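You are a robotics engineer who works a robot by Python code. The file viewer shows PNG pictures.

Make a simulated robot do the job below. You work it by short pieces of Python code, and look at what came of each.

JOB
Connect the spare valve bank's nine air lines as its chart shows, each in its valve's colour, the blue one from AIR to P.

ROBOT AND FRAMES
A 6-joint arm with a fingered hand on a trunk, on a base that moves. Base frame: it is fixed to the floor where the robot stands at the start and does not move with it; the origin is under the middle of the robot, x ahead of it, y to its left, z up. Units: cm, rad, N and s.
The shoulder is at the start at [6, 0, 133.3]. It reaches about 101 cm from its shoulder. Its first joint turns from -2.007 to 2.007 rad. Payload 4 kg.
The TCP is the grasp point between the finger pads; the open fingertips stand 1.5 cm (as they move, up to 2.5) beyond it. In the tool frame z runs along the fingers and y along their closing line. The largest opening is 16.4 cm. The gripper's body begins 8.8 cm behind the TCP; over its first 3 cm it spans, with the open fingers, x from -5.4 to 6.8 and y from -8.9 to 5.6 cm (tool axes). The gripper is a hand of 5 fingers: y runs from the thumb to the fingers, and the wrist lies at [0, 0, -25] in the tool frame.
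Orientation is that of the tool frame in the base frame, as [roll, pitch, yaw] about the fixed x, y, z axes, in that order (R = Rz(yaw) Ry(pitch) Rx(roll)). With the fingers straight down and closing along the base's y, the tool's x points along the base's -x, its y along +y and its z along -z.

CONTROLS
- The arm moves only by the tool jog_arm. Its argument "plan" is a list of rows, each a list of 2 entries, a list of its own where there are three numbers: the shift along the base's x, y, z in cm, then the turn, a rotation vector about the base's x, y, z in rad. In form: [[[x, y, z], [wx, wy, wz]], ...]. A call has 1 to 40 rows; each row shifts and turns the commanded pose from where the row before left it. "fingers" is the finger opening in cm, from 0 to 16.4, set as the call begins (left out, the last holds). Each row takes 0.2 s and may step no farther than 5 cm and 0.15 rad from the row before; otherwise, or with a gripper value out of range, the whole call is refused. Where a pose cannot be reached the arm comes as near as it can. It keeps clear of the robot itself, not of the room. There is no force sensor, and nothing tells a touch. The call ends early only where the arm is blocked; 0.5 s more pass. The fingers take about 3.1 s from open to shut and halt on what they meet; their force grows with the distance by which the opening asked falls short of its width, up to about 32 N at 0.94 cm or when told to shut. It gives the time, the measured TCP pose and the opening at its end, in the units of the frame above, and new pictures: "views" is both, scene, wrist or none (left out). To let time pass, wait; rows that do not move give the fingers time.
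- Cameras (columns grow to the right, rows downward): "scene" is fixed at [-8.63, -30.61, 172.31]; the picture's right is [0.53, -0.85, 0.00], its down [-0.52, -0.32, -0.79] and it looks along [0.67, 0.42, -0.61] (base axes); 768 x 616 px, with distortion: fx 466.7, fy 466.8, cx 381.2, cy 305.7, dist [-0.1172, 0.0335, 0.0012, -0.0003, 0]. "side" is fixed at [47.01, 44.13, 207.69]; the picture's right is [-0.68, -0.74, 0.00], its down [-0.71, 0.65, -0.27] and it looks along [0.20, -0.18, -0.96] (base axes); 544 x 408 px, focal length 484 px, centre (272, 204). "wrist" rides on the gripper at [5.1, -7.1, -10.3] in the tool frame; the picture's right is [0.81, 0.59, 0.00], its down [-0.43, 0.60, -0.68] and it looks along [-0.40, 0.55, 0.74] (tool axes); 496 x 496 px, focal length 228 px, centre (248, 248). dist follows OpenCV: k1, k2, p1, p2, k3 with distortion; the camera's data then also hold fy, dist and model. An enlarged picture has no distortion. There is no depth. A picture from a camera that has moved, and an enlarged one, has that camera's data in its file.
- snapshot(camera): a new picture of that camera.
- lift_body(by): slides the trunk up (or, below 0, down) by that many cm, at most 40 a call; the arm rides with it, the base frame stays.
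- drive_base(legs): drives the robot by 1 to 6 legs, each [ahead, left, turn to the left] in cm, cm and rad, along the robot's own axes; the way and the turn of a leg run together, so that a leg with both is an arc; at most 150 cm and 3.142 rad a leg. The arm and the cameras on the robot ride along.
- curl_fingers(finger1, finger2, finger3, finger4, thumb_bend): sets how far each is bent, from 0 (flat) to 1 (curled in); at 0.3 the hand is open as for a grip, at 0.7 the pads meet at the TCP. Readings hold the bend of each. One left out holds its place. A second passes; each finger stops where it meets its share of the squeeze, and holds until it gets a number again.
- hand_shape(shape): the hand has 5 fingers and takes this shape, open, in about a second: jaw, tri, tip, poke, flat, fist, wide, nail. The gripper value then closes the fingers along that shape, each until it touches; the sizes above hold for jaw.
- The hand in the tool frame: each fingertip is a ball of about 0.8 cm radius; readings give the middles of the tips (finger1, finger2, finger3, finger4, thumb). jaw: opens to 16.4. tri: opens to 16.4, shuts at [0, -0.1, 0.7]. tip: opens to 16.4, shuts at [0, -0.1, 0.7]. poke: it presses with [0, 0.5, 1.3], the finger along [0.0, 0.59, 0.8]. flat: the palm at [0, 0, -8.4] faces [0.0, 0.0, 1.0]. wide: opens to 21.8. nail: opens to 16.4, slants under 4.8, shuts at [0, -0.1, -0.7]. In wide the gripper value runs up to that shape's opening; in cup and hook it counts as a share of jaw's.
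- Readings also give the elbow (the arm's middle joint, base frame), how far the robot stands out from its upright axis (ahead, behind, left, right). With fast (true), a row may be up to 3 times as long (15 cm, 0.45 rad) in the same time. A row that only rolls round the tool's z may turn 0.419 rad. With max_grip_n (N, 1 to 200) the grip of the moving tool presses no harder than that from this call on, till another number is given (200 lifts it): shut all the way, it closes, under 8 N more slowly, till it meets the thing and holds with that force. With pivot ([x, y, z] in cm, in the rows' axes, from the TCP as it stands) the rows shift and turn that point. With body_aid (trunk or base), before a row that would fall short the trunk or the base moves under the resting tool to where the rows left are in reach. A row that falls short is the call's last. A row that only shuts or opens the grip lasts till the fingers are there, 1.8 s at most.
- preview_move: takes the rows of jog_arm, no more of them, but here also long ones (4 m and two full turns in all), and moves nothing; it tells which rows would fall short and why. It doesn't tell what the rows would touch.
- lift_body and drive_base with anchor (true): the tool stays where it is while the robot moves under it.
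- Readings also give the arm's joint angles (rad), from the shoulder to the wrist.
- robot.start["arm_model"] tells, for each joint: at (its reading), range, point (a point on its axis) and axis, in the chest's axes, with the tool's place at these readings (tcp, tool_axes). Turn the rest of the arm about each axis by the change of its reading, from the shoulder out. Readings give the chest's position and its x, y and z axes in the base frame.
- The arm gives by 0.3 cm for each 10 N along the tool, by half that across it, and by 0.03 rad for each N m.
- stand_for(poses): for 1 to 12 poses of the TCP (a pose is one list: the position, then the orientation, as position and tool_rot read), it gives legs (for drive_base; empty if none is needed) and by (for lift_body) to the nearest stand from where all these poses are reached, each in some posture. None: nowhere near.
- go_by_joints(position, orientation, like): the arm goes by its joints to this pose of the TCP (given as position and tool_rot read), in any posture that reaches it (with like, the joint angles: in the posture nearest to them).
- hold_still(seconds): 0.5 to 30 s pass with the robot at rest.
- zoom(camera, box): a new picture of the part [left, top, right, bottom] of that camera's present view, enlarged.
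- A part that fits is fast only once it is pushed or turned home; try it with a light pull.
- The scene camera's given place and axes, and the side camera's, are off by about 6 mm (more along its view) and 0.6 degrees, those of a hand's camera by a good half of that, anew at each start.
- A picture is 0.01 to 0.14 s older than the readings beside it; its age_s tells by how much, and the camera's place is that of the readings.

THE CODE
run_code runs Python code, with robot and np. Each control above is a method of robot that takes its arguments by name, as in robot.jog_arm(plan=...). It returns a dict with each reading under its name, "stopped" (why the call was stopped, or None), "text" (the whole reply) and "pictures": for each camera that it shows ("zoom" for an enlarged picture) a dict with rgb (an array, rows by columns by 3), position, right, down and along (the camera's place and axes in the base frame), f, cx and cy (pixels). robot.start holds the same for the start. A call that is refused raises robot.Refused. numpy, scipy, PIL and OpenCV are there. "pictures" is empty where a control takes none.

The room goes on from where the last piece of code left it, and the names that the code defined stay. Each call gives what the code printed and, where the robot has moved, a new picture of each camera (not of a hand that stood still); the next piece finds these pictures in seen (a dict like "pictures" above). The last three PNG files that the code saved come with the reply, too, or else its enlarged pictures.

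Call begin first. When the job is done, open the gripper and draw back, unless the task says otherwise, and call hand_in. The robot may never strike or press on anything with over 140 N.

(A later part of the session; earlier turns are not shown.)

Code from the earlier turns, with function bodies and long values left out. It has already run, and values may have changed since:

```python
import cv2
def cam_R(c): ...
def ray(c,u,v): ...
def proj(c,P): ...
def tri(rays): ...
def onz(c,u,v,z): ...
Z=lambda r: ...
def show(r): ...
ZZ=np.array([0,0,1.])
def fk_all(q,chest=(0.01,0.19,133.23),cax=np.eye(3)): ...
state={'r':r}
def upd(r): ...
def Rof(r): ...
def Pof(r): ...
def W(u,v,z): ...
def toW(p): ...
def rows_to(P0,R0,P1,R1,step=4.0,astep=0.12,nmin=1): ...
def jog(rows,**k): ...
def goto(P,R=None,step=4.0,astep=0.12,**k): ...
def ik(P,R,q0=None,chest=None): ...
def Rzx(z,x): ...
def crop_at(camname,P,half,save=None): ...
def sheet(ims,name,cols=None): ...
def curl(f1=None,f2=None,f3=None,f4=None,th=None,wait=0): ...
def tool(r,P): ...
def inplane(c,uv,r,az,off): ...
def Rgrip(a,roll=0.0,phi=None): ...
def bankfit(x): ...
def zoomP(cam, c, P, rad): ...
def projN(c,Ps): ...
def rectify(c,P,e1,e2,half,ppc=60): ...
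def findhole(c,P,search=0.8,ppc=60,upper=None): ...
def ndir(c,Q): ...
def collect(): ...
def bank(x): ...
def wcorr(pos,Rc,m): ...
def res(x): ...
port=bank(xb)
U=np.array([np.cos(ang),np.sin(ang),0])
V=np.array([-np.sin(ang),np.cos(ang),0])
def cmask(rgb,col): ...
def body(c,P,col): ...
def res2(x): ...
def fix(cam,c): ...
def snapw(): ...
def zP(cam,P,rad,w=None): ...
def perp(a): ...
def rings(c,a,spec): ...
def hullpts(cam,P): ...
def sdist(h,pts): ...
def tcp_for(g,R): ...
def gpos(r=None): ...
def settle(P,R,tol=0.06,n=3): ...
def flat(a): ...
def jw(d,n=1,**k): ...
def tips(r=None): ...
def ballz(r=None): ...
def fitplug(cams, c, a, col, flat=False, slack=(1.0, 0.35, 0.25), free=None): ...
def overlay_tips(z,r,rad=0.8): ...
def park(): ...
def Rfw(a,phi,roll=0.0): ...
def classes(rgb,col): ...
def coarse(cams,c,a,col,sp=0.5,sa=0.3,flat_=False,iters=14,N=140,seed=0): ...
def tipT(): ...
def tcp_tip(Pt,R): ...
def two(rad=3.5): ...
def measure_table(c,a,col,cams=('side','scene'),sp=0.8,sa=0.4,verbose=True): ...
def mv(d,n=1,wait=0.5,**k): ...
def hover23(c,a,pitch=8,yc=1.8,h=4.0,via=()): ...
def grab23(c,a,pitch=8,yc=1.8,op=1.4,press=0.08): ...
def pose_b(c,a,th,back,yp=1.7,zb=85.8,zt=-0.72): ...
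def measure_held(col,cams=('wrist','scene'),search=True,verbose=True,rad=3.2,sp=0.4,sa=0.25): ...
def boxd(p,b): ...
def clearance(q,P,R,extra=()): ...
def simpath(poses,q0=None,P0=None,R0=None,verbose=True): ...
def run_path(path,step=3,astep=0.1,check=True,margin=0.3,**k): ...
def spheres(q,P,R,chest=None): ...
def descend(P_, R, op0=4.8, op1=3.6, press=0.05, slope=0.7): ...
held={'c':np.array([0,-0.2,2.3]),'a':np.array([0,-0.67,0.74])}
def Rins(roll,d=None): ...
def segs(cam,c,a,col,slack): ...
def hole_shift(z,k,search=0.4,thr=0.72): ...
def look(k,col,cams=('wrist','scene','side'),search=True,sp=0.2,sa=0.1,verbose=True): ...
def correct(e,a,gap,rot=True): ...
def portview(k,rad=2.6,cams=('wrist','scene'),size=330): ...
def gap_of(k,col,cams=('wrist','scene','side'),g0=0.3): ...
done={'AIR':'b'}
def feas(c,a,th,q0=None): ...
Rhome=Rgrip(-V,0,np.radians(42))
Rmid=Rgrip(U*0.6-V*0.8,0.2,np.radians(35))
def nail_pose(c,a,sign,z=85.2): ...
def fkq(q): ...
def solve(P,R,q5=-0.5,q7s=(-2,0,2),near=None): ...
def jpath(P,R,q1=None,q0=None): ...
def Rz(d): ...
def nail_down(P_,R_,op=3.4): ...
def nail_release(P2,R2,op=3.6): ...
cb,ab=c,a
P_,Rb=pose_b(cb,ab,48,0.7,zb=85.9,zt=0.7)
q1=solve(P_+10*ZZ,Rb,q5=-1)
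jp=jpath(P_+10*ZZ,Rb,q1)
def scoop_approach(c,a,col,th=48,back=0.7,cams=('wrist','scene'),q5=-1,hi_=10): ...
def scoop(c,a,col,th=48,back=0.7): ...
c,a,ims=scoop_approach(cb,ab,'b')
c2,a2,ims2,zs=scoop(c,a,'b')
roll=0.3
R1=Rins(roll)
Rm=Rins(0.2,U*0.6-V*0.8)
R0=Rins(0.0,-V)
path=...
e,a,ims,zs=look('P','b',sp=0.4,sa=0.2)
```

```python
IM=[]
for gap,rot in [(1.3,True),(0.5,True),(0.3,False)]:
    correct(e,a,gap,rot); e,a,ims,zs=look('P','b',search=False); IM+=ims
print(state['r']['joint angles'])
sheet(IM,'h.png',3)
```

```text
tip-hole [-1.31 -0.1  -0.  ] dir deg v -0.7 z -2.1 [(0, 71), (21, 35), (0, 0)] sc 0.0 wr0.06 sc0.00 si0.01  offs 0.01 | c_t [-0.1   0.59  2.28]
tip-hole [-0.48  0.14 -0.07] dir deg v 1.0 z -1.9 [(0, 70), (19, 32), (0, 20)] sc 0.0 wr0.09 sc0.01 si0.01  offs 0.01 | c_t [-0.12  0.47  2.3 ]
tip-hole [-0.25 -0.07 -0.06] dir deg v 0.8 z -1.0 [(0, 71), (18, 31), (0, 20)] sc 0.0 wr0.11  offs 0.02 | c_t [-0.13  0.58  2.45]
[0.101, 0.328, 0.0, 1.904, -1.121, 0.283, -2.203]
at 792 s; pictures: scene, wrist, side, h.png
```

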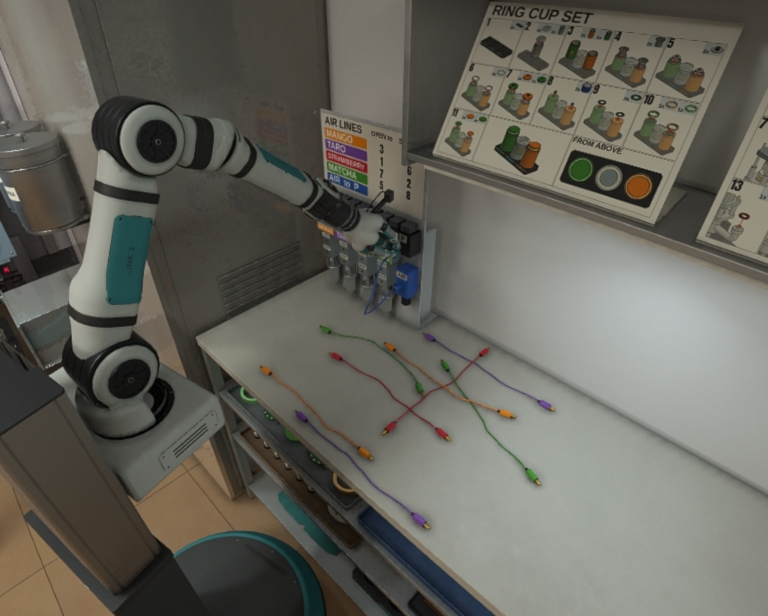

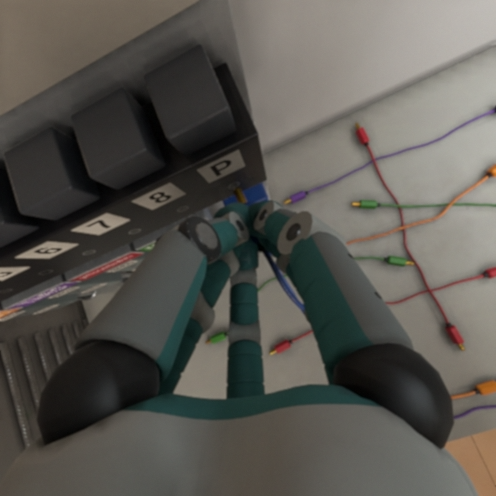

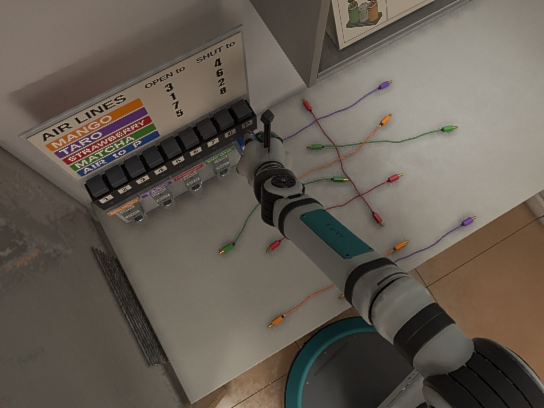

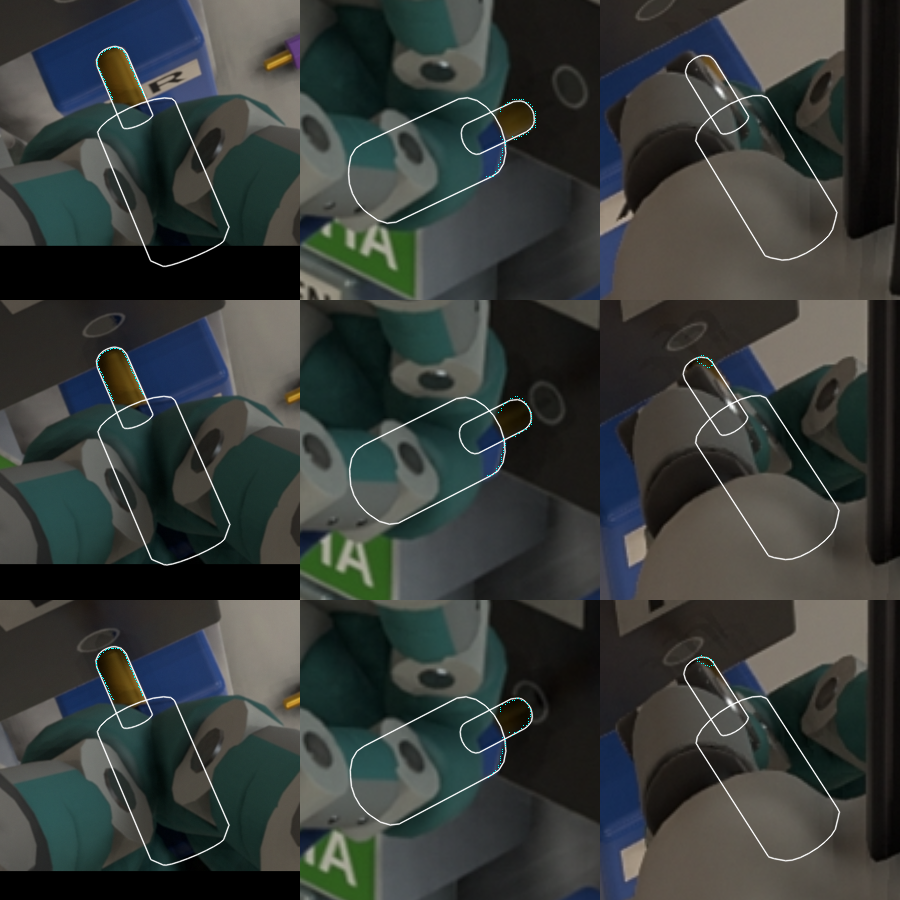

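```python
IM=[]
for i in range(3):
    if np.linalg.norm(e[1:])<0.055: break
    mv(W(-0.2-e[0],-e[1],-e[2]),1); e,a,ims,zs=look('P','b',search=False)
IM+=ims
P0=Pof(state['r'])
r=mv((0.4-e[0])*U,3); print(toW(Pof(r)-P0)); e2,a2,ims,zs=look('P','b',search=False); IM+=ims
sheet(IM,'h.png',3)
```

```text
tip-hole [-0.22 -0.06 -0.  ] dir deg v 0.5 z -3.1 [(0, 71), (21, 29), (0, 14)] sc 0.0 wr0.07  offs 0.03 | c_t [-0.02  0.46  2.26]
tip-hole [-0.21 -0.03  0.05] dir deg v 0.5 z -1.6 [(0, 71), (20, 31), (0, 14)] sc 0.0 wr0.07  offs 0.04 | c_t [-0.02  0.5   2.26]
tip-hole [-0.2  -0.03  0.04] dir deg v 0.6 z -1.5 [(0, 71), (19, 30), (0, 16)] sc 0.0 wr0.07  offs 0.04 | c_t [-0.04  0.5   2.27]
[ 0.55 -0.    0.13]
tip-hole [0.67 0.11 0.19] dir deg v 0.8 z 11.1 [(12, 90), (25, 15), (0, 0)] sc 0.0 wr0.07  offs 0.17 | c_t [-0.32  0.6   2.91]
at 806 s; pictures: scene, wrist, side, h.png
```

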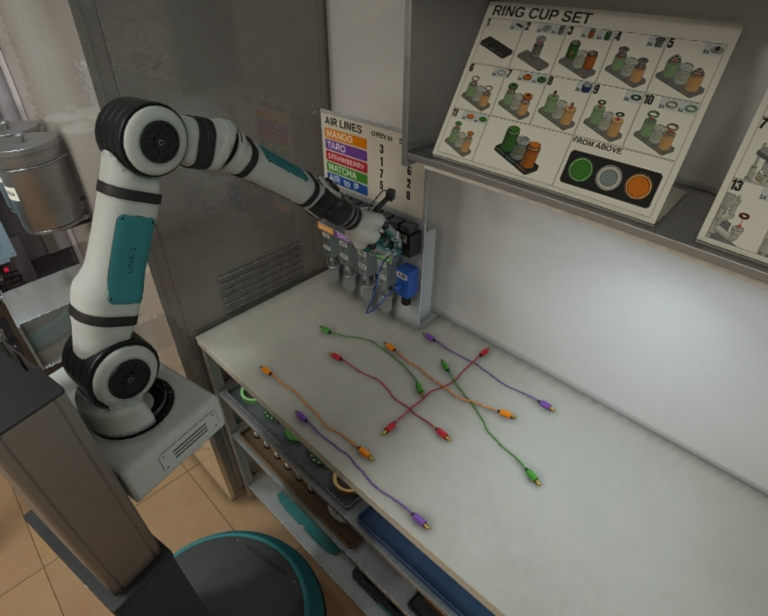

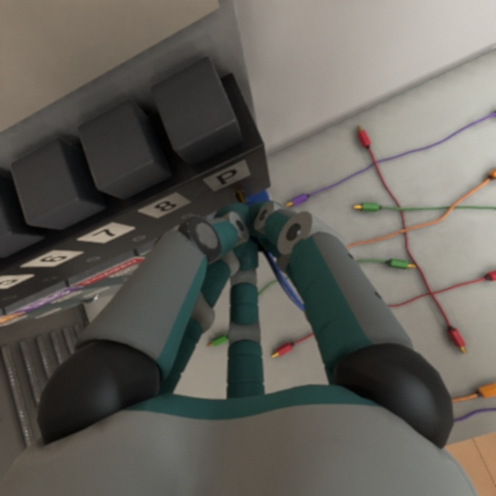

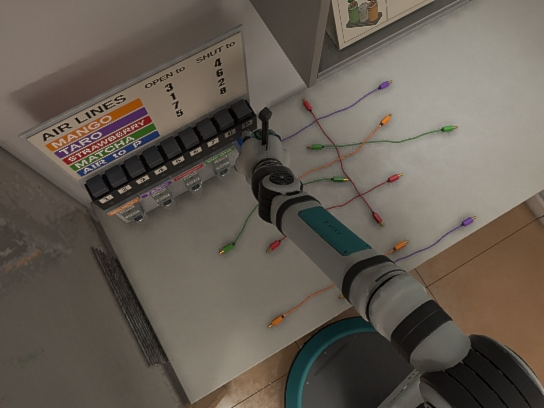

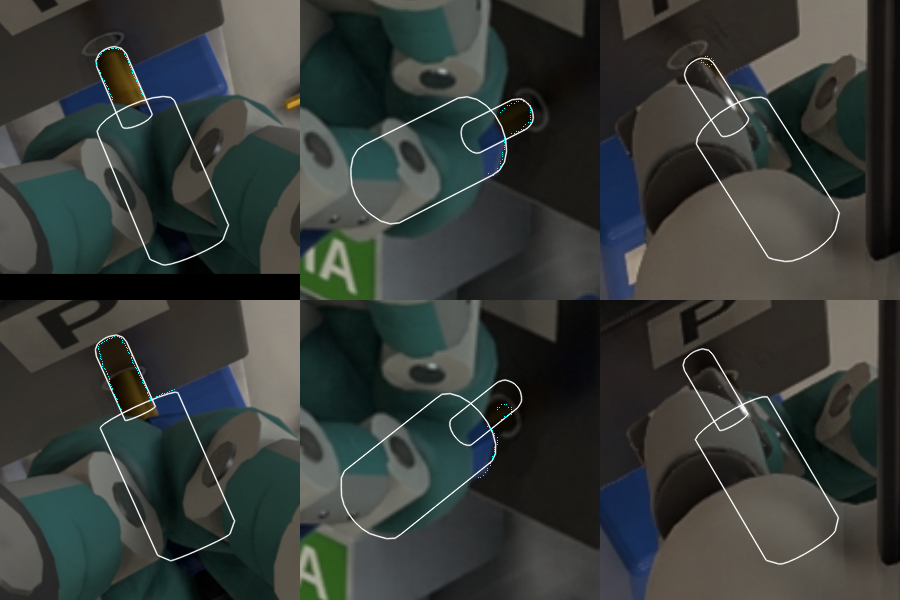

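```python
IM=portview('P')
r=mv(0.65*U,3); print(toW(Pof(r)-P0), r['bend'])
IM+=portview('P')
sheet(IM,'h.png',4)
```

```text
[ 1.16 -0.    0.15] [0.69, 0.66, 0.65, 0.67, 0.7]
at 810 s; pictures: scene, wrist, side, h.png
```

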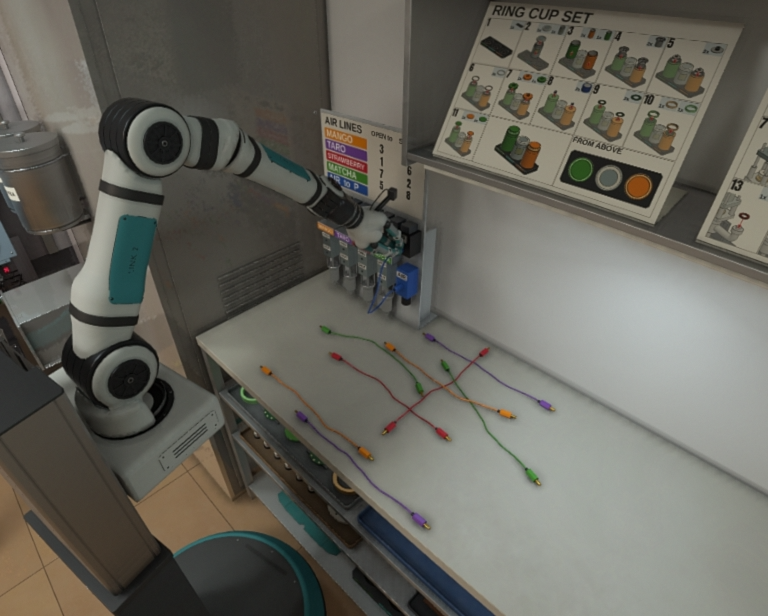

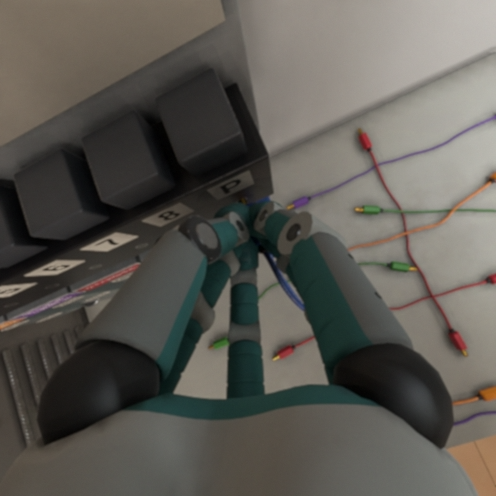

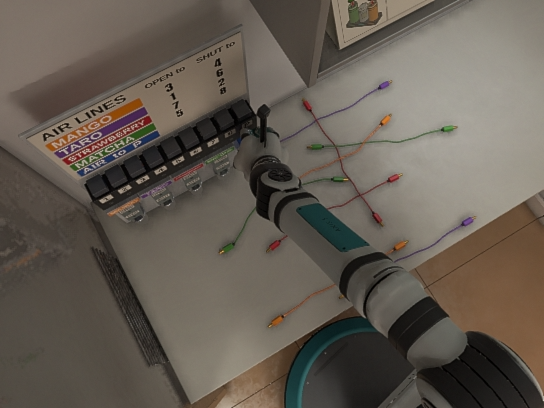

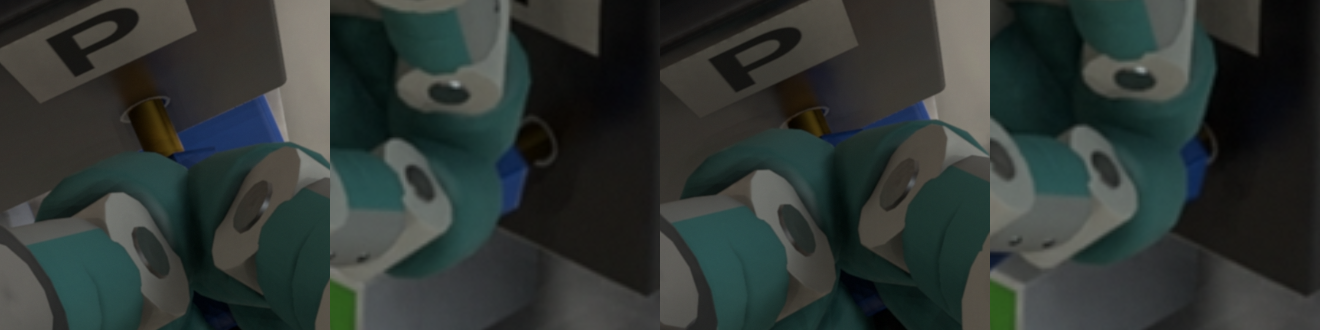

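```python
def regrasp(k,roll=0.45,op=3.8,op2=3.0):
    r=mv(-0.25*U,1); r=mv(-0.15*U,2,fingers=2.2); r=mv(-0.4*U,2,fingers=op)
    Rr=Rgrip(U,roll,np.radians(25)); Pc=port[k]-(0.4+1.35+0.35)*U-Rr@np.array([0,0,0.7])
    r=run_path([(Pc-0.9*U,Rr)],step=0.4,astep=0.06,margin=-1); r=settle(Pc-0.9*U,Rr,n=1)
    r=mv(Pc-Pof(r),3,fingers=op2); r=settle(Pc,Rr,tol=0.1,n=2)
    state['Pc']=Pc; state['Rr']=Rr; print('regrasp err',toW(Pof(r)-Pc),r['joint angles']); return r
r=mv(0.35*U,2); print(toW(Pof(r)-P0))
IM=portview('P')
r=regrasp('P')
IM+=portview('P')
sheet(IM+gap_of('P','b'),'h.png',4)
```

```text
[ 1.41 -0.07  0.  ]
  q [ 0.09  0.4   0.    2.09 -2.58  0.59 -0.84] worst 0.00 maxstep 0.45 min|q6| 0.27 clear 0.9 tip4-bank
Traceback (most recent call last):
  File "code84", line 10, in <module>
    r=regrasp('P')
  File "code84", line 5, in regrasp
    r=run_path([(Pc-0.9*U,Rr)],step=0.4,astep=0.06,margin=-1); r=settle(Pc-0.9*U,Rr,n=1)
  File "code53", line 41, in run_path
    simpath(path); raise RuntimeError('path not ok')
                   ^^^^^^^^^^^^^^^^^^^^^^^^^^^^^^^^^
RuntimeError: path not ok
at 818 s; pictures: scene, wrist, side, 1413_zoom.png, 1414_zoom.png
```

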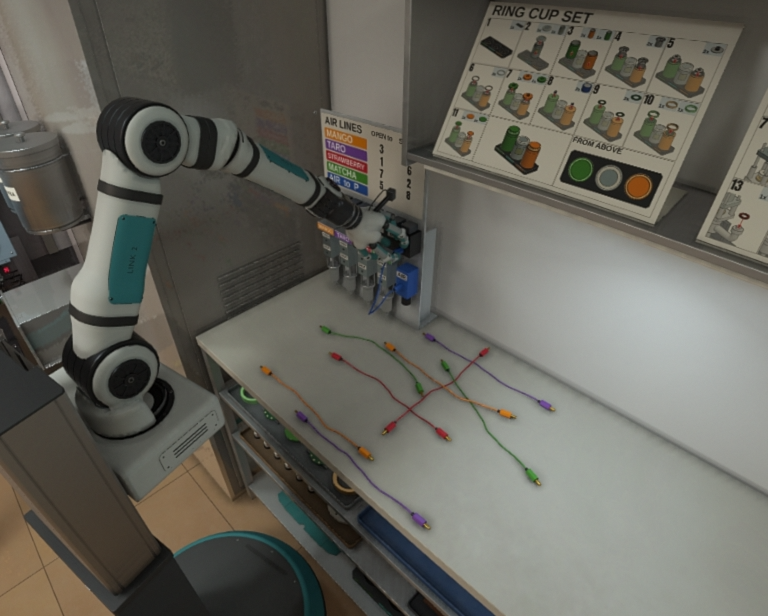

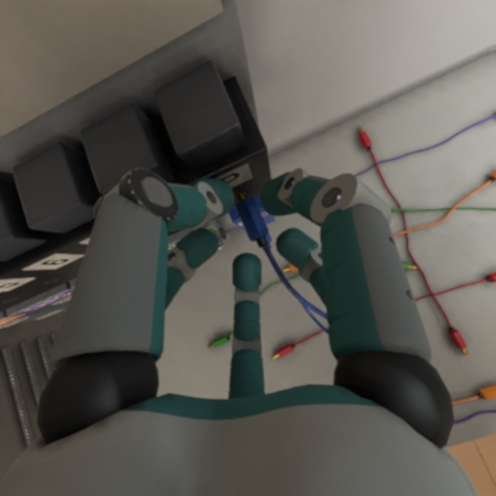

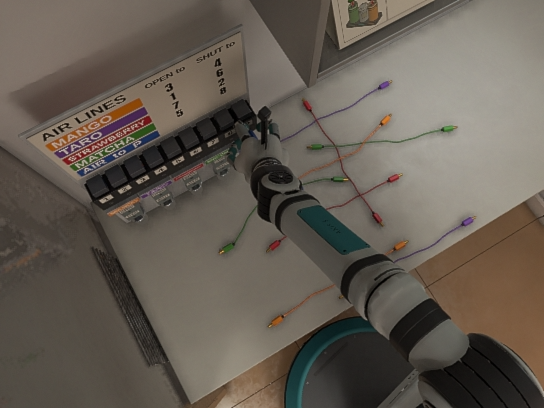

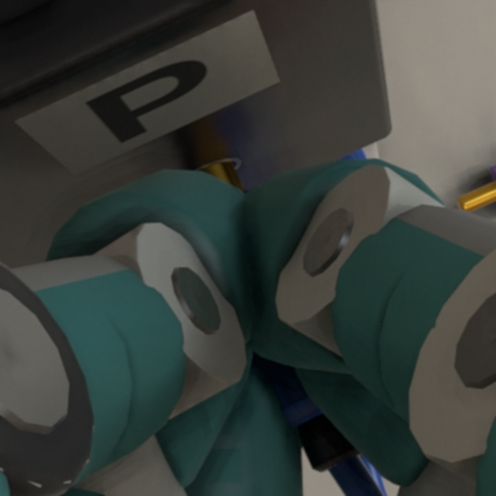

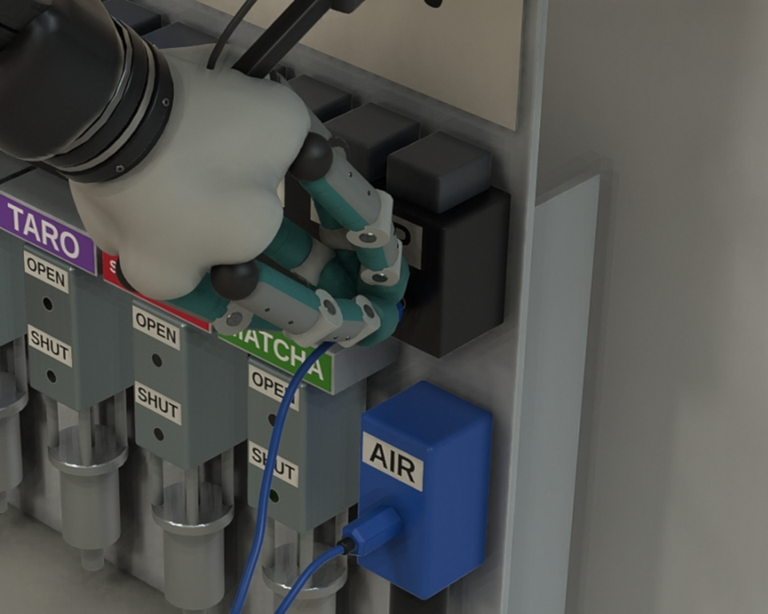

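```python
def run_path(path,step=3,astep=0.1,check=True,margin=0.3,**k):
    if check:
        q_,e_,mj=simpath(path,verbose=False)
        if e_>0.05 or mj*min(1,astep/0.08)>0.45 or state['cl'][0]<margin:
            simpath(path); raise RuntimeError('path not ok')
    r=state['r']; P,R=Pof(r),Rof(r); rows=[]
    for P1,R1 in path: rows+=rows_to(P,R,P1,R1,step,astep); P,R=P1,R1
    r=jog(rows,**k)
    if r['stopped']: raise RuntimeError('stopped '+str(r['stopped']))
    return r
def regrasp(k,roll=0.45,op=3.8,op2=3.0,release=True):
    if release: r=mv(-0.25*U,1); r=mv(-0.15*U,2,fingers=2.2); r=mv(-0.4*U,2,fingers=op)
    Rr=Rgrip(U,roll,np.radians(25)); Pc=port[k]-(0.4+1.35+0.35)*U-Rr@np.array([0,0,0.7])
    r=run_path([(Pc-0.9*U,Rr)],step=0.4,astep=0.025,margin=-1); r=settle(Pc-0.9*U,Rr,n=1)
    r=mv(Pc-Pof(r),3,fingers=op2); r=settle(Pc,Rr,tol=0.1,n=2)
    state['Pc']=Pc; state['Rr']=Rr; print('regrasp err',toW(Pof(r)-Pc),r['joint angles']); return r
r=regrasp('P',release=False)
IM=portview('P')
sheet(IM+gap_of('P','b'),'h.png',5)
```

```text
regrasp err [-0.06 -0.    0.16] [0.093, 0.419, 0.0, 2.061, -2.58, 0.572, -0.848]
at 829 s; pictures: scene, wrist, side, h.png
```

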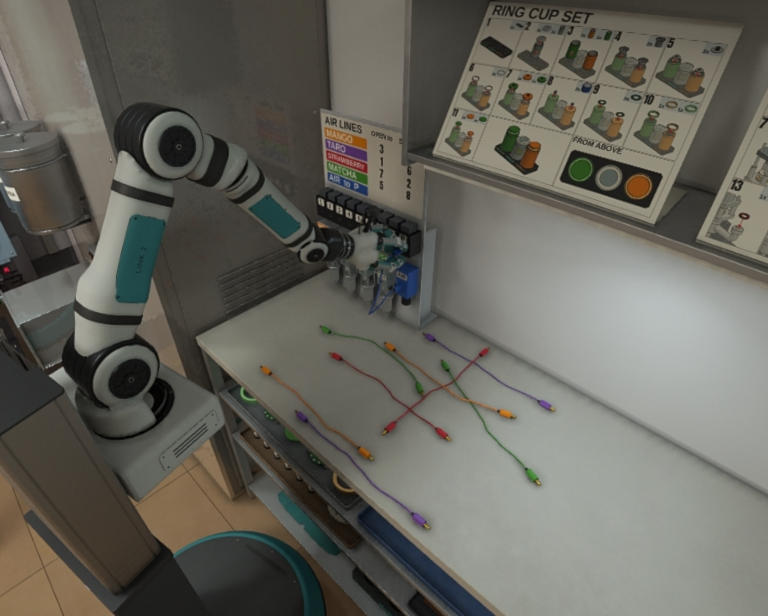

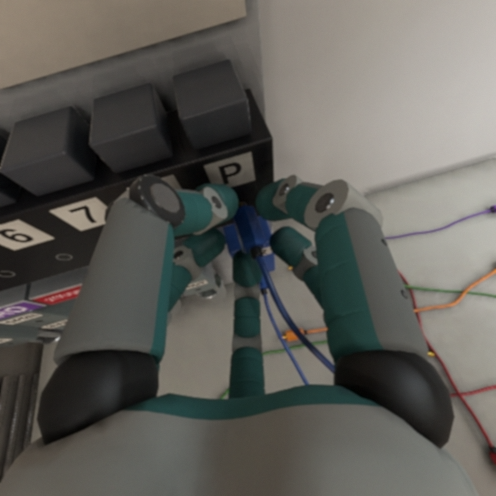

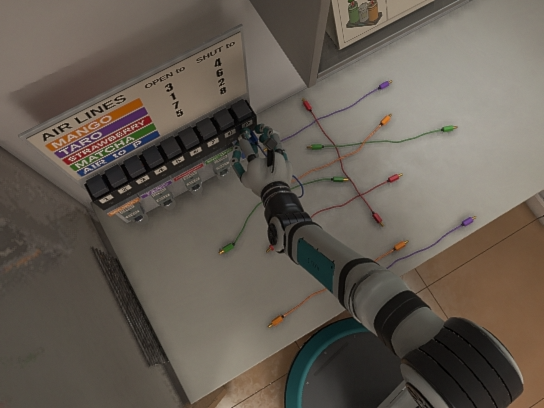

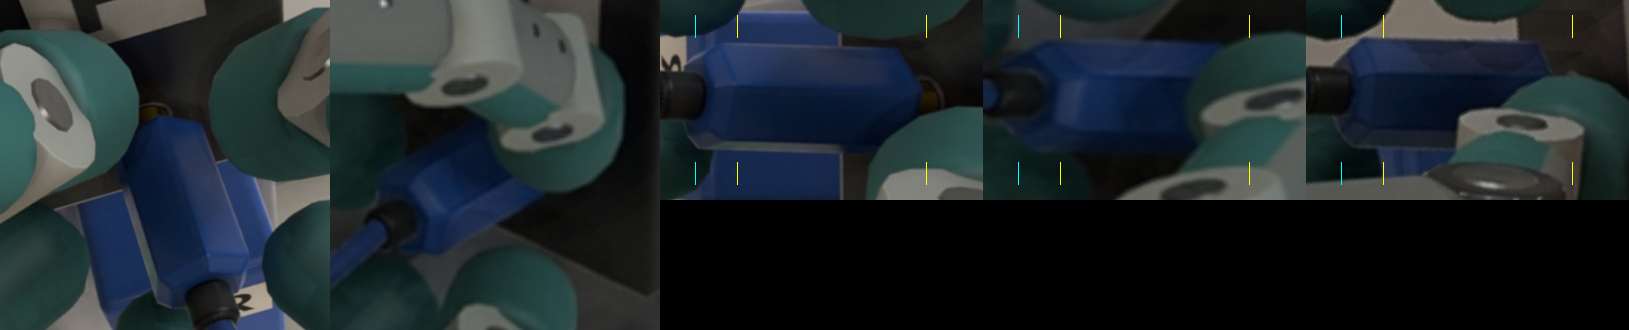

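```python
def push_home(k,col,tot=1.2,op=3.2):
    r=mv([0,0,0],1,fingers=0,max_grip_n=30); P0=Pof(r); print('grip',r['gripper_width'],r['bend'],toW(P0-state['Pc']))
    n=int(round(tot/0.3)); o=[]
    for i in range(n):
        r=mv(0.3*U,2); o.append(toW(Pof(r)-P0).round(2))
    print(*o)
    r=mv(-(n*0.3-0.55)*U,2); print('relaxed',toW(Pof(r)-P0))
    r=mv([0,0,0],2,fingers=op,max_grip_n=8)
    return gap_of(k,col)
IM=push_home('P','b')
sheet(IM,'h.png',3)
```

```text
grip 1.24 [0.69, 0.68, 0.68, 0.69, 0.67] [-0.1   0.08  0.21]
[ 0.2  -0.03 -0.11] [ 0.26 -0.03 -0.03] [ 0.54 -0.04  0.05] [ 0.9  -0.05 -0.1 ]
relaxed [ 0.85 -0.06 -0.11]
at 839 s; pictures: scene, wrist, side, h.png
```

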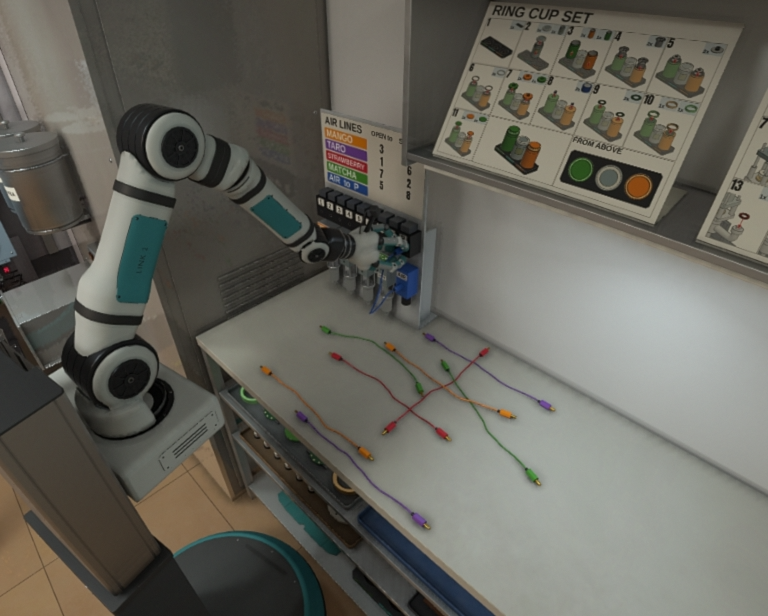

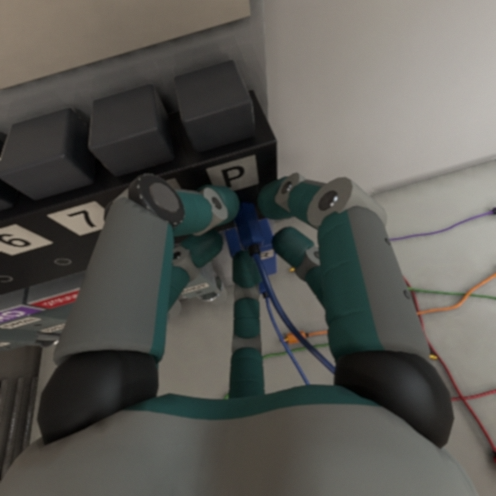

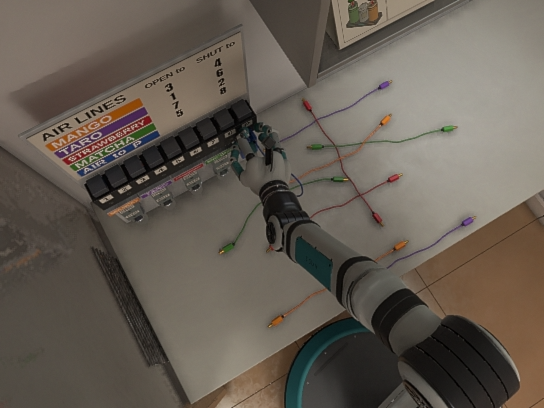

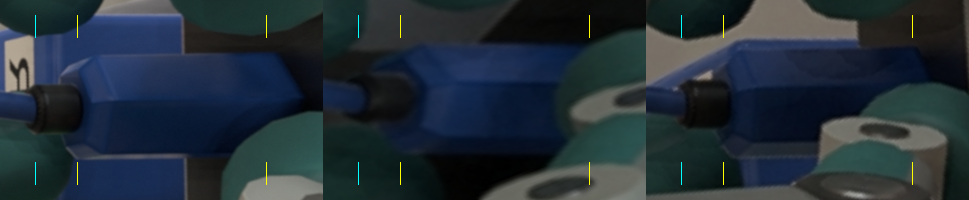

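```python
done['P']='b'
def retreat():
    r=mv(W(-1.2,0,0.3),2,fingers=3.4,wait=0); r=mv(W(-3,0,2.5),3,wait=0); r=mv(W(-4,0,3),3,wait=0.5); return r
def go_home(z=108):
    r=state['r']; p=toW(Pof(r))
    return run_path([(W(min(p[0],60),min(p[1],45)-4,max(p[2],112)),Rmid),(W(52,20,z),Rhome)],step=3,astep=0.07)
r=retreat(); r=go_home()
IM=[]
c,a,ims=measure_table(W(70.9,-2.8,0),0.28*U-0.96*V,'o'); IM+=ims; co,ao=c,a
print(feas(co,ao,48))
P_,Rb=pose_b(co,ao,48,0.7,zb=85.9,zt=0.7); print(solve(P_,Rb,q5=-1),solve(P_+10*ZZ,Rb,q5=-1))
sheet(IM+[zP('scene',port['AIR']-5*U+4*ZZ,14)['rgb']],'h.png',3)
```

```text
plug [70.91 -2.83 85.72] [ 0.28 -0.96 -0.02] [(139, 36), (169, 64)] score 11.5
((np.float64(0.7491607922317276), 127, array([ 0.53,  1.28,  0.  ,  1.17, -1.42,  0.66, -1.  ])), array([ 65.6 ,  15.06, 104.36]))
[ 0.53  1.16  0.    1.26 -1.37  0.67 -1.06] [ 0.53  0.95  0.    1.36 -1.24  0.7  -1.23]
at 848 s; pictures: scene, wrist, side, h.png
```

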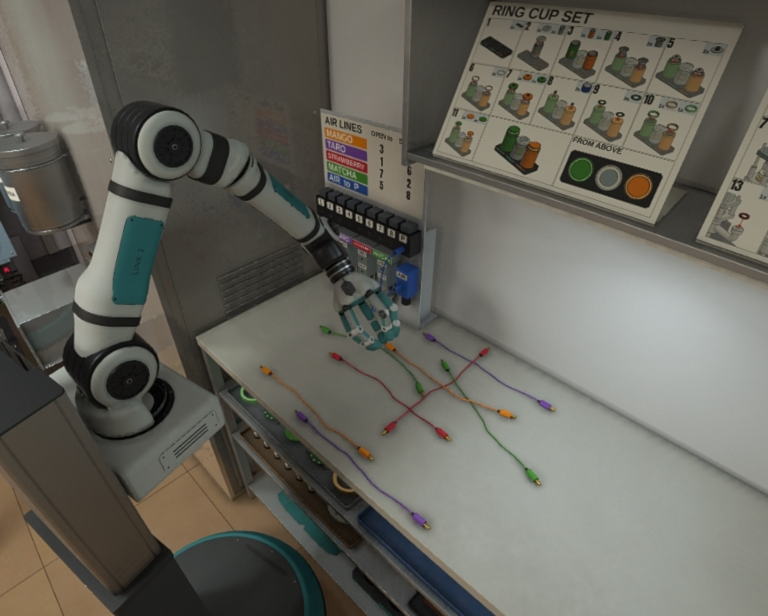

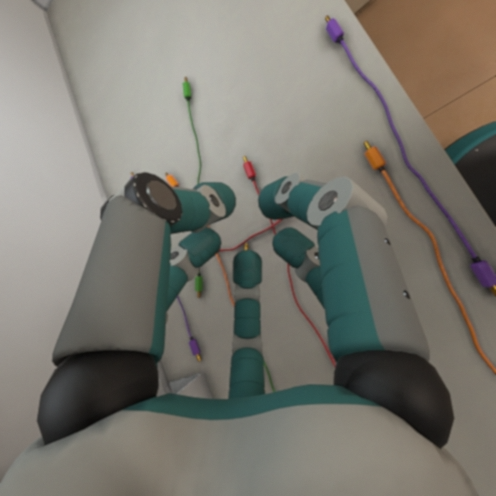

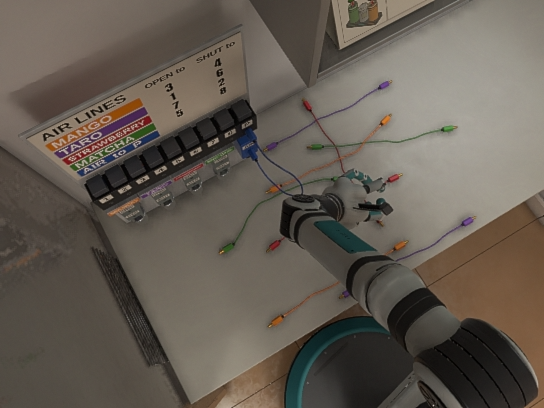

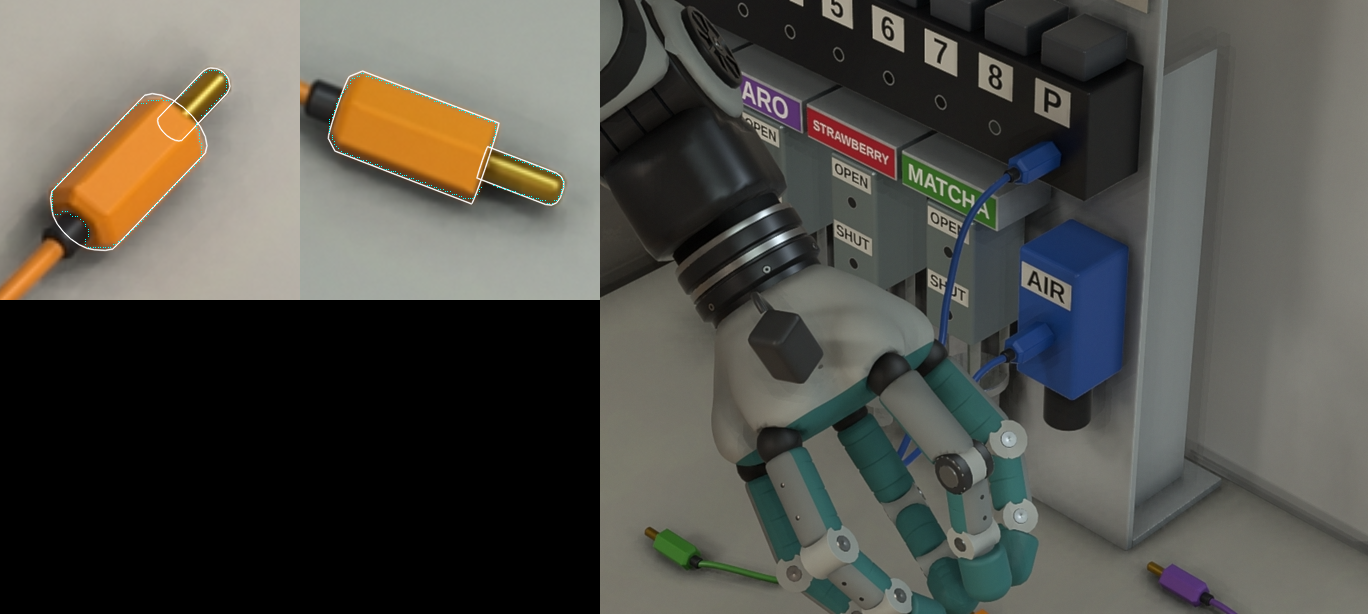

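```python
r=run_path([(W(58,8,104),Rhome)])
c,a,ims=scoop_approach(co,ao,'o')
c2,a2,ims2,zs=scoop(c,a,'o')
sheet(ims+ims2+two(),'h.png',4)
```

```text
plug [70.91 -2.8  85.73] [ 0.28 -0.96 -0.01] [(229, 116), (166, 66)] score 10.7
down [-0.05 -0.01  0.38] [3.04 0.94 0.96 3.09 4.47]
w 0.0 [0.66, 0.65, 0.65, 0.65, 0.7]
w 0.0 [0.67, 0.65, 0.65, 0.66, 0.7]
held c [-0.34  0.82  2.36] phi 38.3 yaw -2.1 [(0, 57), (76, 66)] score 2.6 | tip W [72.44 -6.47 88.19] [ 0.32 -0.95 -0.06]
at 867 s; pictures: scene, wrist, side, h.png
```

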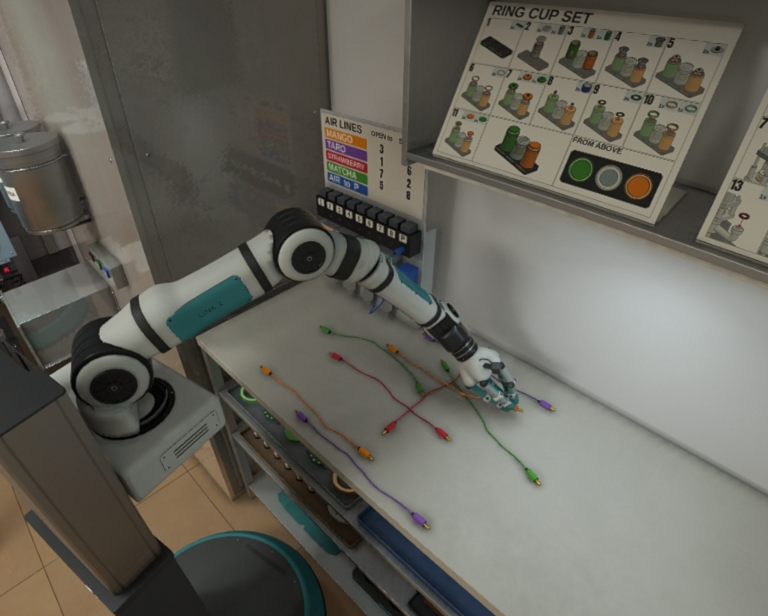

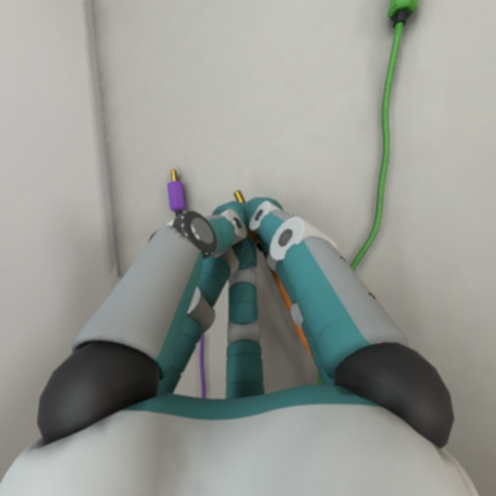

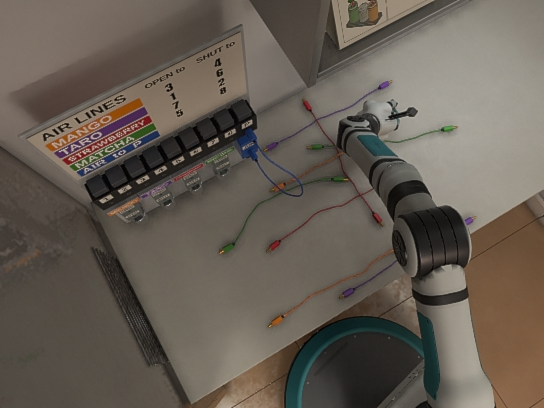

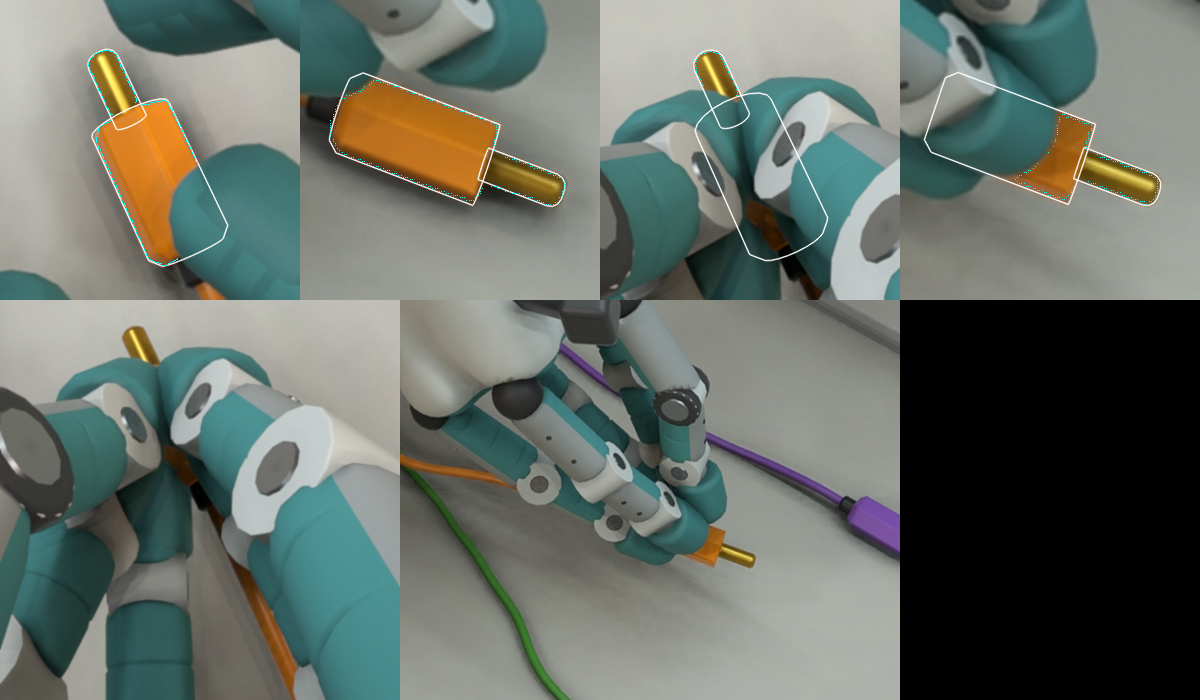

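```python
R0=Rins(0.0,-V)
path=[(tcp_tip(W(66,2,102),R0),R0),(tcp_tip(W(59,14,116),R0),R0),(tcp_tip(W(56,20,128),R0),R0)]
simpath(path)
r=run_path(path,step=1.5,astep=0.06); r=upd(robot.hold_still(seconds=1.5)); print(r['bend'])
c2,a2,ims2,zs=measure_held('o')
sheet(ims2,'h.png')
```

```text
q [ 0.36  0.82  0.    1.45 -1.08  1.09 -1.04] worst 0.00 maxstep 0.06 min|q6| 0.73 clear 5.9 tip1-table
  q [ 0.16  0.42  0.    1.72 -0.95  1.29 -1.06] worst 0.00 maxstep 0.06 min|q6| 0.73 clear 5.6 wrist-shelf
  q [ 0.06  0.19  0.    1.74 -0.89  1.41 -1.18] worst 2.75 maxstep 0.06 min|q6| 0.73 clear 4.0 palm-shelf
  q [ 0.36  0.82  0.    1.45 -1.08  1.09 -1.04] worst 0.00 maxstep 0.06 min|q6| 0.73 clear 5.9 tip1-table
  q [ 0.16  0.42  0.    1.72 -0.95  1.29 -1.06] worst 0.00 maxstep 0.06 min|q6| 0.73 clear 5.6 wrist-shelf
  q [ 0.06  0.19  0.    1.74 -0.89  1.41 -1.18] worst 2.75 maxstep 0.06 min|q6| 0.73 clear 4.0 palm-shelf
Traceback (most recent call last):
  File "code89", line 5, in <module>
    r=run_path(path,step=1.5,astep=0.06); r=upd(robot.hold_still(seconds=1.5)); print(r['bend'])
  File "code85", line 6, in run_path
    simpath(path); raise RuntimeError('path not ok')
                   ^^^^^^^^^^^^^^^^^^^^^^^^^^^^^^^^^
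RuntimeError: path not ok
at 867 s; pictures: none, as the robot has not moved
```

```python
def wp(u,v,z,hd,roll=0.0):
    R=Rins(roll,np.cos(np.radians(hd))*U+np.sin(np.radians(hd))*V); return (tcp_tip(W(u,v,z),R),R)
path=[wp(66,2,102,-70),wp(60,14,116,-55),wp(56,22,128,-35)]
simpath(path+[wp(54,40,128,-15),wp(53,54,128,0),wp(55,62,118,0),wp(62,66,106,0,0.1),wp(70,66.9,99.3,0,0.1)])
r=run_path(path,step=1.5,astep=0.06); r=upd(robot.hold_still(seconds=1.5)); print(r['bend'])
c2,a2,ims2,zs=measure_held('o')
sheet(ims2,'h.png')
```

```text
q [ 0.41  0.65  0.    1.77 -1.39  0.77 -0.98] worst 0.00 maxstep 0.09 min|q6| 0.69 clear 5.9 tip1-table
  q [ 0.24  0.11  0.    2.15 -1.28  0.74 -1.23] worst 0.00 maxstep 0.09 min|q6| 0.69 clear 5.9 tip1-table
  q [ 0.18 -0.31  0.    2.25 -0.94  0.67 -1.85] worst 0.39 maxstep 0.12 min|q6| 0.66 clear 5.9 tip1-table
  q [-0.24 -0.31  0.    2.26 -0.96  0.76 -1.79] worst 3.01 maxstep 0.12 min|q6| 0.66 clear 5.9 tip1-table
  q [-0.48 -0.31  0.    2.25 -0.96  0.71 -1.81] worst 3.01 maxstep 0.12 min|q6| 0.66 clear 5.9 tip1-table
  q [-0.6  -0.02  0.    2.24 -1.28  0.67 -1.33] worst 3.01 maxstep 0.12 min|q6| 0.66 clear 5.9 tip1-table
  q [-0.58  0.42  0.    2.03 -1.55  0.67 -1.07] worst 3.01 maxstep 0.12 min|q6| 0.66 clear 5.0 wrist-fridge
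  q [-0.48  0.69  0.    1.79 -1.67  0.62 -1.01] worst 3.01 maxstep 0.12 min|q6| 0.62 clear 4.1 wrist-fridge
  q [ 0.41  0.65  0.    1.77 -1.39  0.77 -0.98] worst 0.00 maxstep 0.09 min|q6| 0.69 clear 5.9 tip1-table
  q [ 0.24  0.11  0.    2.15 -1.28  0.74 -1.23] worst 0.00 maxstep 0.09 min|q6| 0.69 clear 5.9 tip1-table
  q [ 0.18 -0.31  0.    2.25 -0.94  0.67 -1.85] worst 0.39 maxstep 0.12 min|q6| 0.66 clear 5.9 tip1-table
Traceback (most recent call last):
  File "code90", line 6, in <module>
    r=run_path(path,step=1.5,astep=0.06); r=upd(robot.hold_still(seconds=1.5)); print(r['bend'])
  File "code85", line 6, in run_path
    simpath(path); raise RuntimeError('path not ok')
                   ^^^^^^^^^^^^^^^^^^^^^^^^^^^^^^^^^
RuntimeError: path not ok
at 867 s; pictures: none, as the robot has not moved
```

```python
path=[wp(66,2,102,-70),wp(60,14,116,-55),wp(59,22,127,-40)]
simpath(path+[wp(60,40,127,-20),wp(60,54,127,-5),wp(60,62,118,0),wp(64,66,106,0,0.1),wp(70,66.9,99.3,0,0.1)])
r=run_path(path,step=1.5,astep=0.06); r=upd(robot.hold_still(seconds=1.5)); print(r['bend'])
c2,a2,ims2,zs=measure_held('o')
sheet(ims2,'h.png')
```

```text
q [ 0.41  0.65  0.    1.77 -1.39  0.77 -0.98] worst 0.00 maxstep 0.09 min|q6| 0.69 clear 5.9 tip1-table
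  q [ 0.24  0.11  0.    2.15 -1.28  0.74 -1.23] worst 0.00 maxstep 0.09 min|q6| 0.69 clear 5.9 tip1-table
  q [ 0.14 -0.19  0.    2.17 -1.01  0.74 -1.7 ] worst 0.00 maxstep 0.09 min|q6| 0.69 clear 5.9 tip1-table
  q [-0.18 -0.21  0.    2.18 -1.01  0.72 -1.72] worst 0.00 maxstep 0.09 min|q6| 0.69 clear 5.9 tip1-table
  q [-0.39 -0.13  0.    2.11 -1.    0.67 -1.75] worst 0.00 maxstep 0.09 min|q6| 0.67 clear 5.9 tip1-table
  q [-0.51  0.08  0.    2.13 -1.28  0.61 -1.38] worst 0.00 maxstep 0.09 min|q6| 0.61 clear 5.9 tip1-table
  q [-0.55  0.45  0.    1.98 -1.55  0.66 -1.1 ] worst 0.00 maxstep 0.09 min|q6| 0.61 clear 5.0 wrist-fridge
  q [-0.48  0.69  0.    1.79 -1.67  0.62 -1.01] worst 0.00 maxstep 0.09 min|q6| 0.61 clear 4.1 wrist-fridge
[0.67, 0.65, 0.65, 0.66, 0.7]
held c [-0.33  0.7   2.52] phi 50.7 yaw -5.1 [(0, 67), (139, 82)] score 3.6 | tip W [ 59.22  22.08 127.5 ] [ 0.78 -0.59  0.2 ]
at 877 s; pictures: scene, wrist, side, h.png
```

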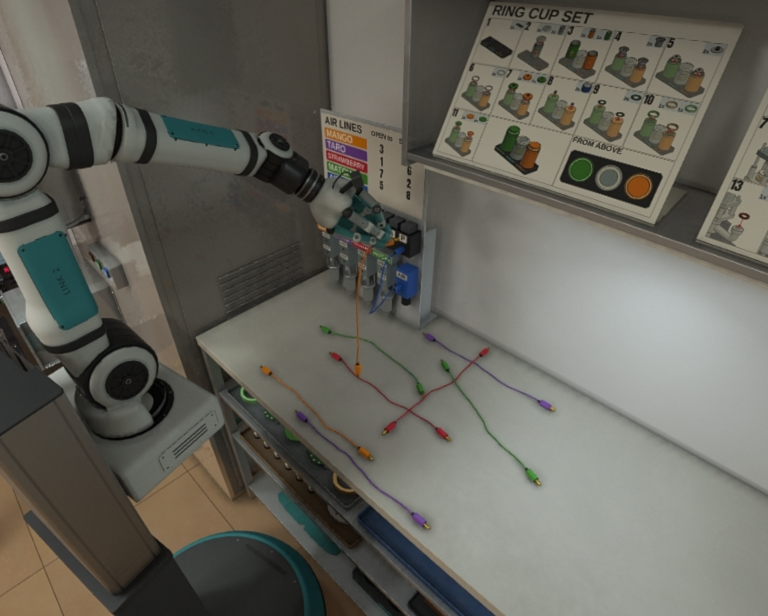

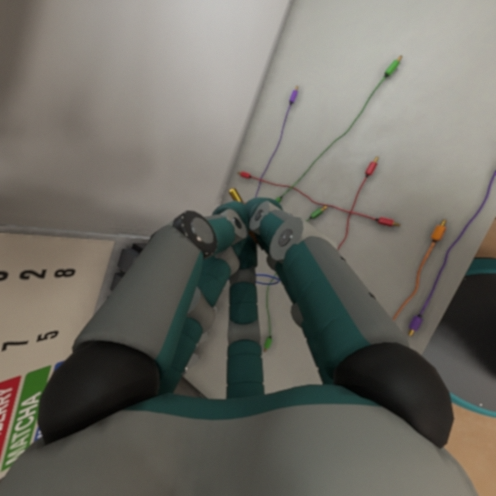

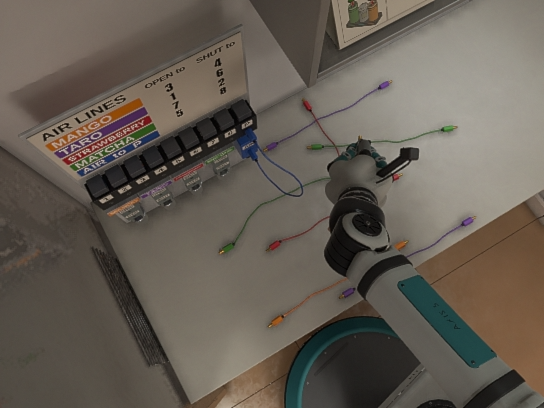

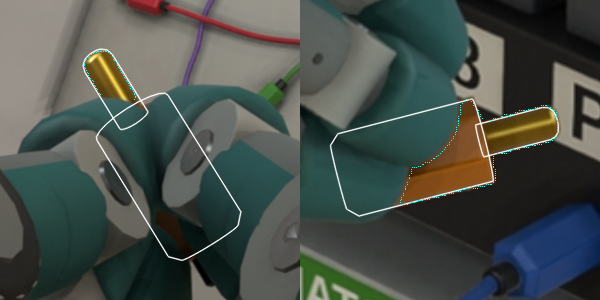

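```python
k='MS'; R1=Rins(0.1)
path=[wp(57,40,127,-20),wp(57,55,127,-5),wp(57,63,117,0),wp(62,67,106,0,0.1),(tcp_tip(port[k]-6*U,R1),R1),(tcp_tip(port[k]-3*U,R1),R1)]
simpath(path)
r=run_path(path[:2],step=1.5,astep=0.06); r=upd(robot.hold_still(seconds=2))
r=run_path(path[2:],step=1.5,astep=0.06); r=upd(robot.hold_still(seconds=0.7))
e,a,ims,zs=look(k,'o',sp=0.3,sa=0.15)
def zs3(zs): return [cv2.resize(z['rgb'],(400,400*z['rgb'].shape[0]//z['rgb'].shape[1])) for z in zs]
sheet(ims+zs3(zs),'h.png',3)
```

```text
q [-0.17 -0.2   0.    2.07 -0.66  0.89 -2.01] worst 0.00 maxstep 0.05 min|q6| 0.76 clear 12.6 palm-shelf
  q [-0.42 -0.1   0.    1.98 -0.66  0.88 -2.02] worst 0.00 maxstep 0.05 min|q6| 0.76 clear 12.6 palm-shelf
  q [-0.54  0.09  0.    2.02 -0.83  0.73 -1.76] worst 0.00 maxstep 0.05 min|q6| 0.73 clear 8.4 wrist-fridge
  q [-0.56  0.46  0.    1.85 -1.03  0.7  -1.56] worst 0.00 maxstep 0.06 min|q6| 0.70 clear 2.3 wrist-fridge
  q [-0.46  0.71  0.    1.62 -1.08  0.62 -1.58] worst 0.00 maxstep 0.06 min|q6| 0.62 clear 2.3 wrist-fridge
  q [-0.43  0.76  0.    1.52 -1.03  0.63 -1.66] worst 0.00 maxstep 0.06 min|q6| 0.62 clear 2.3 wrist-fridge
tip-hole [-2.83 -0.35  0.25] dir deg v -3.8 z 2.5 [(0, 71), (46, 36), (0, 48)] sc -2.0 wr0.08 sc0.02 si0.02  offs 0.11 | c_t [-0.23  0.73  2.43]
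at 892 s; pictures: scene, wrist, side, h.png
```

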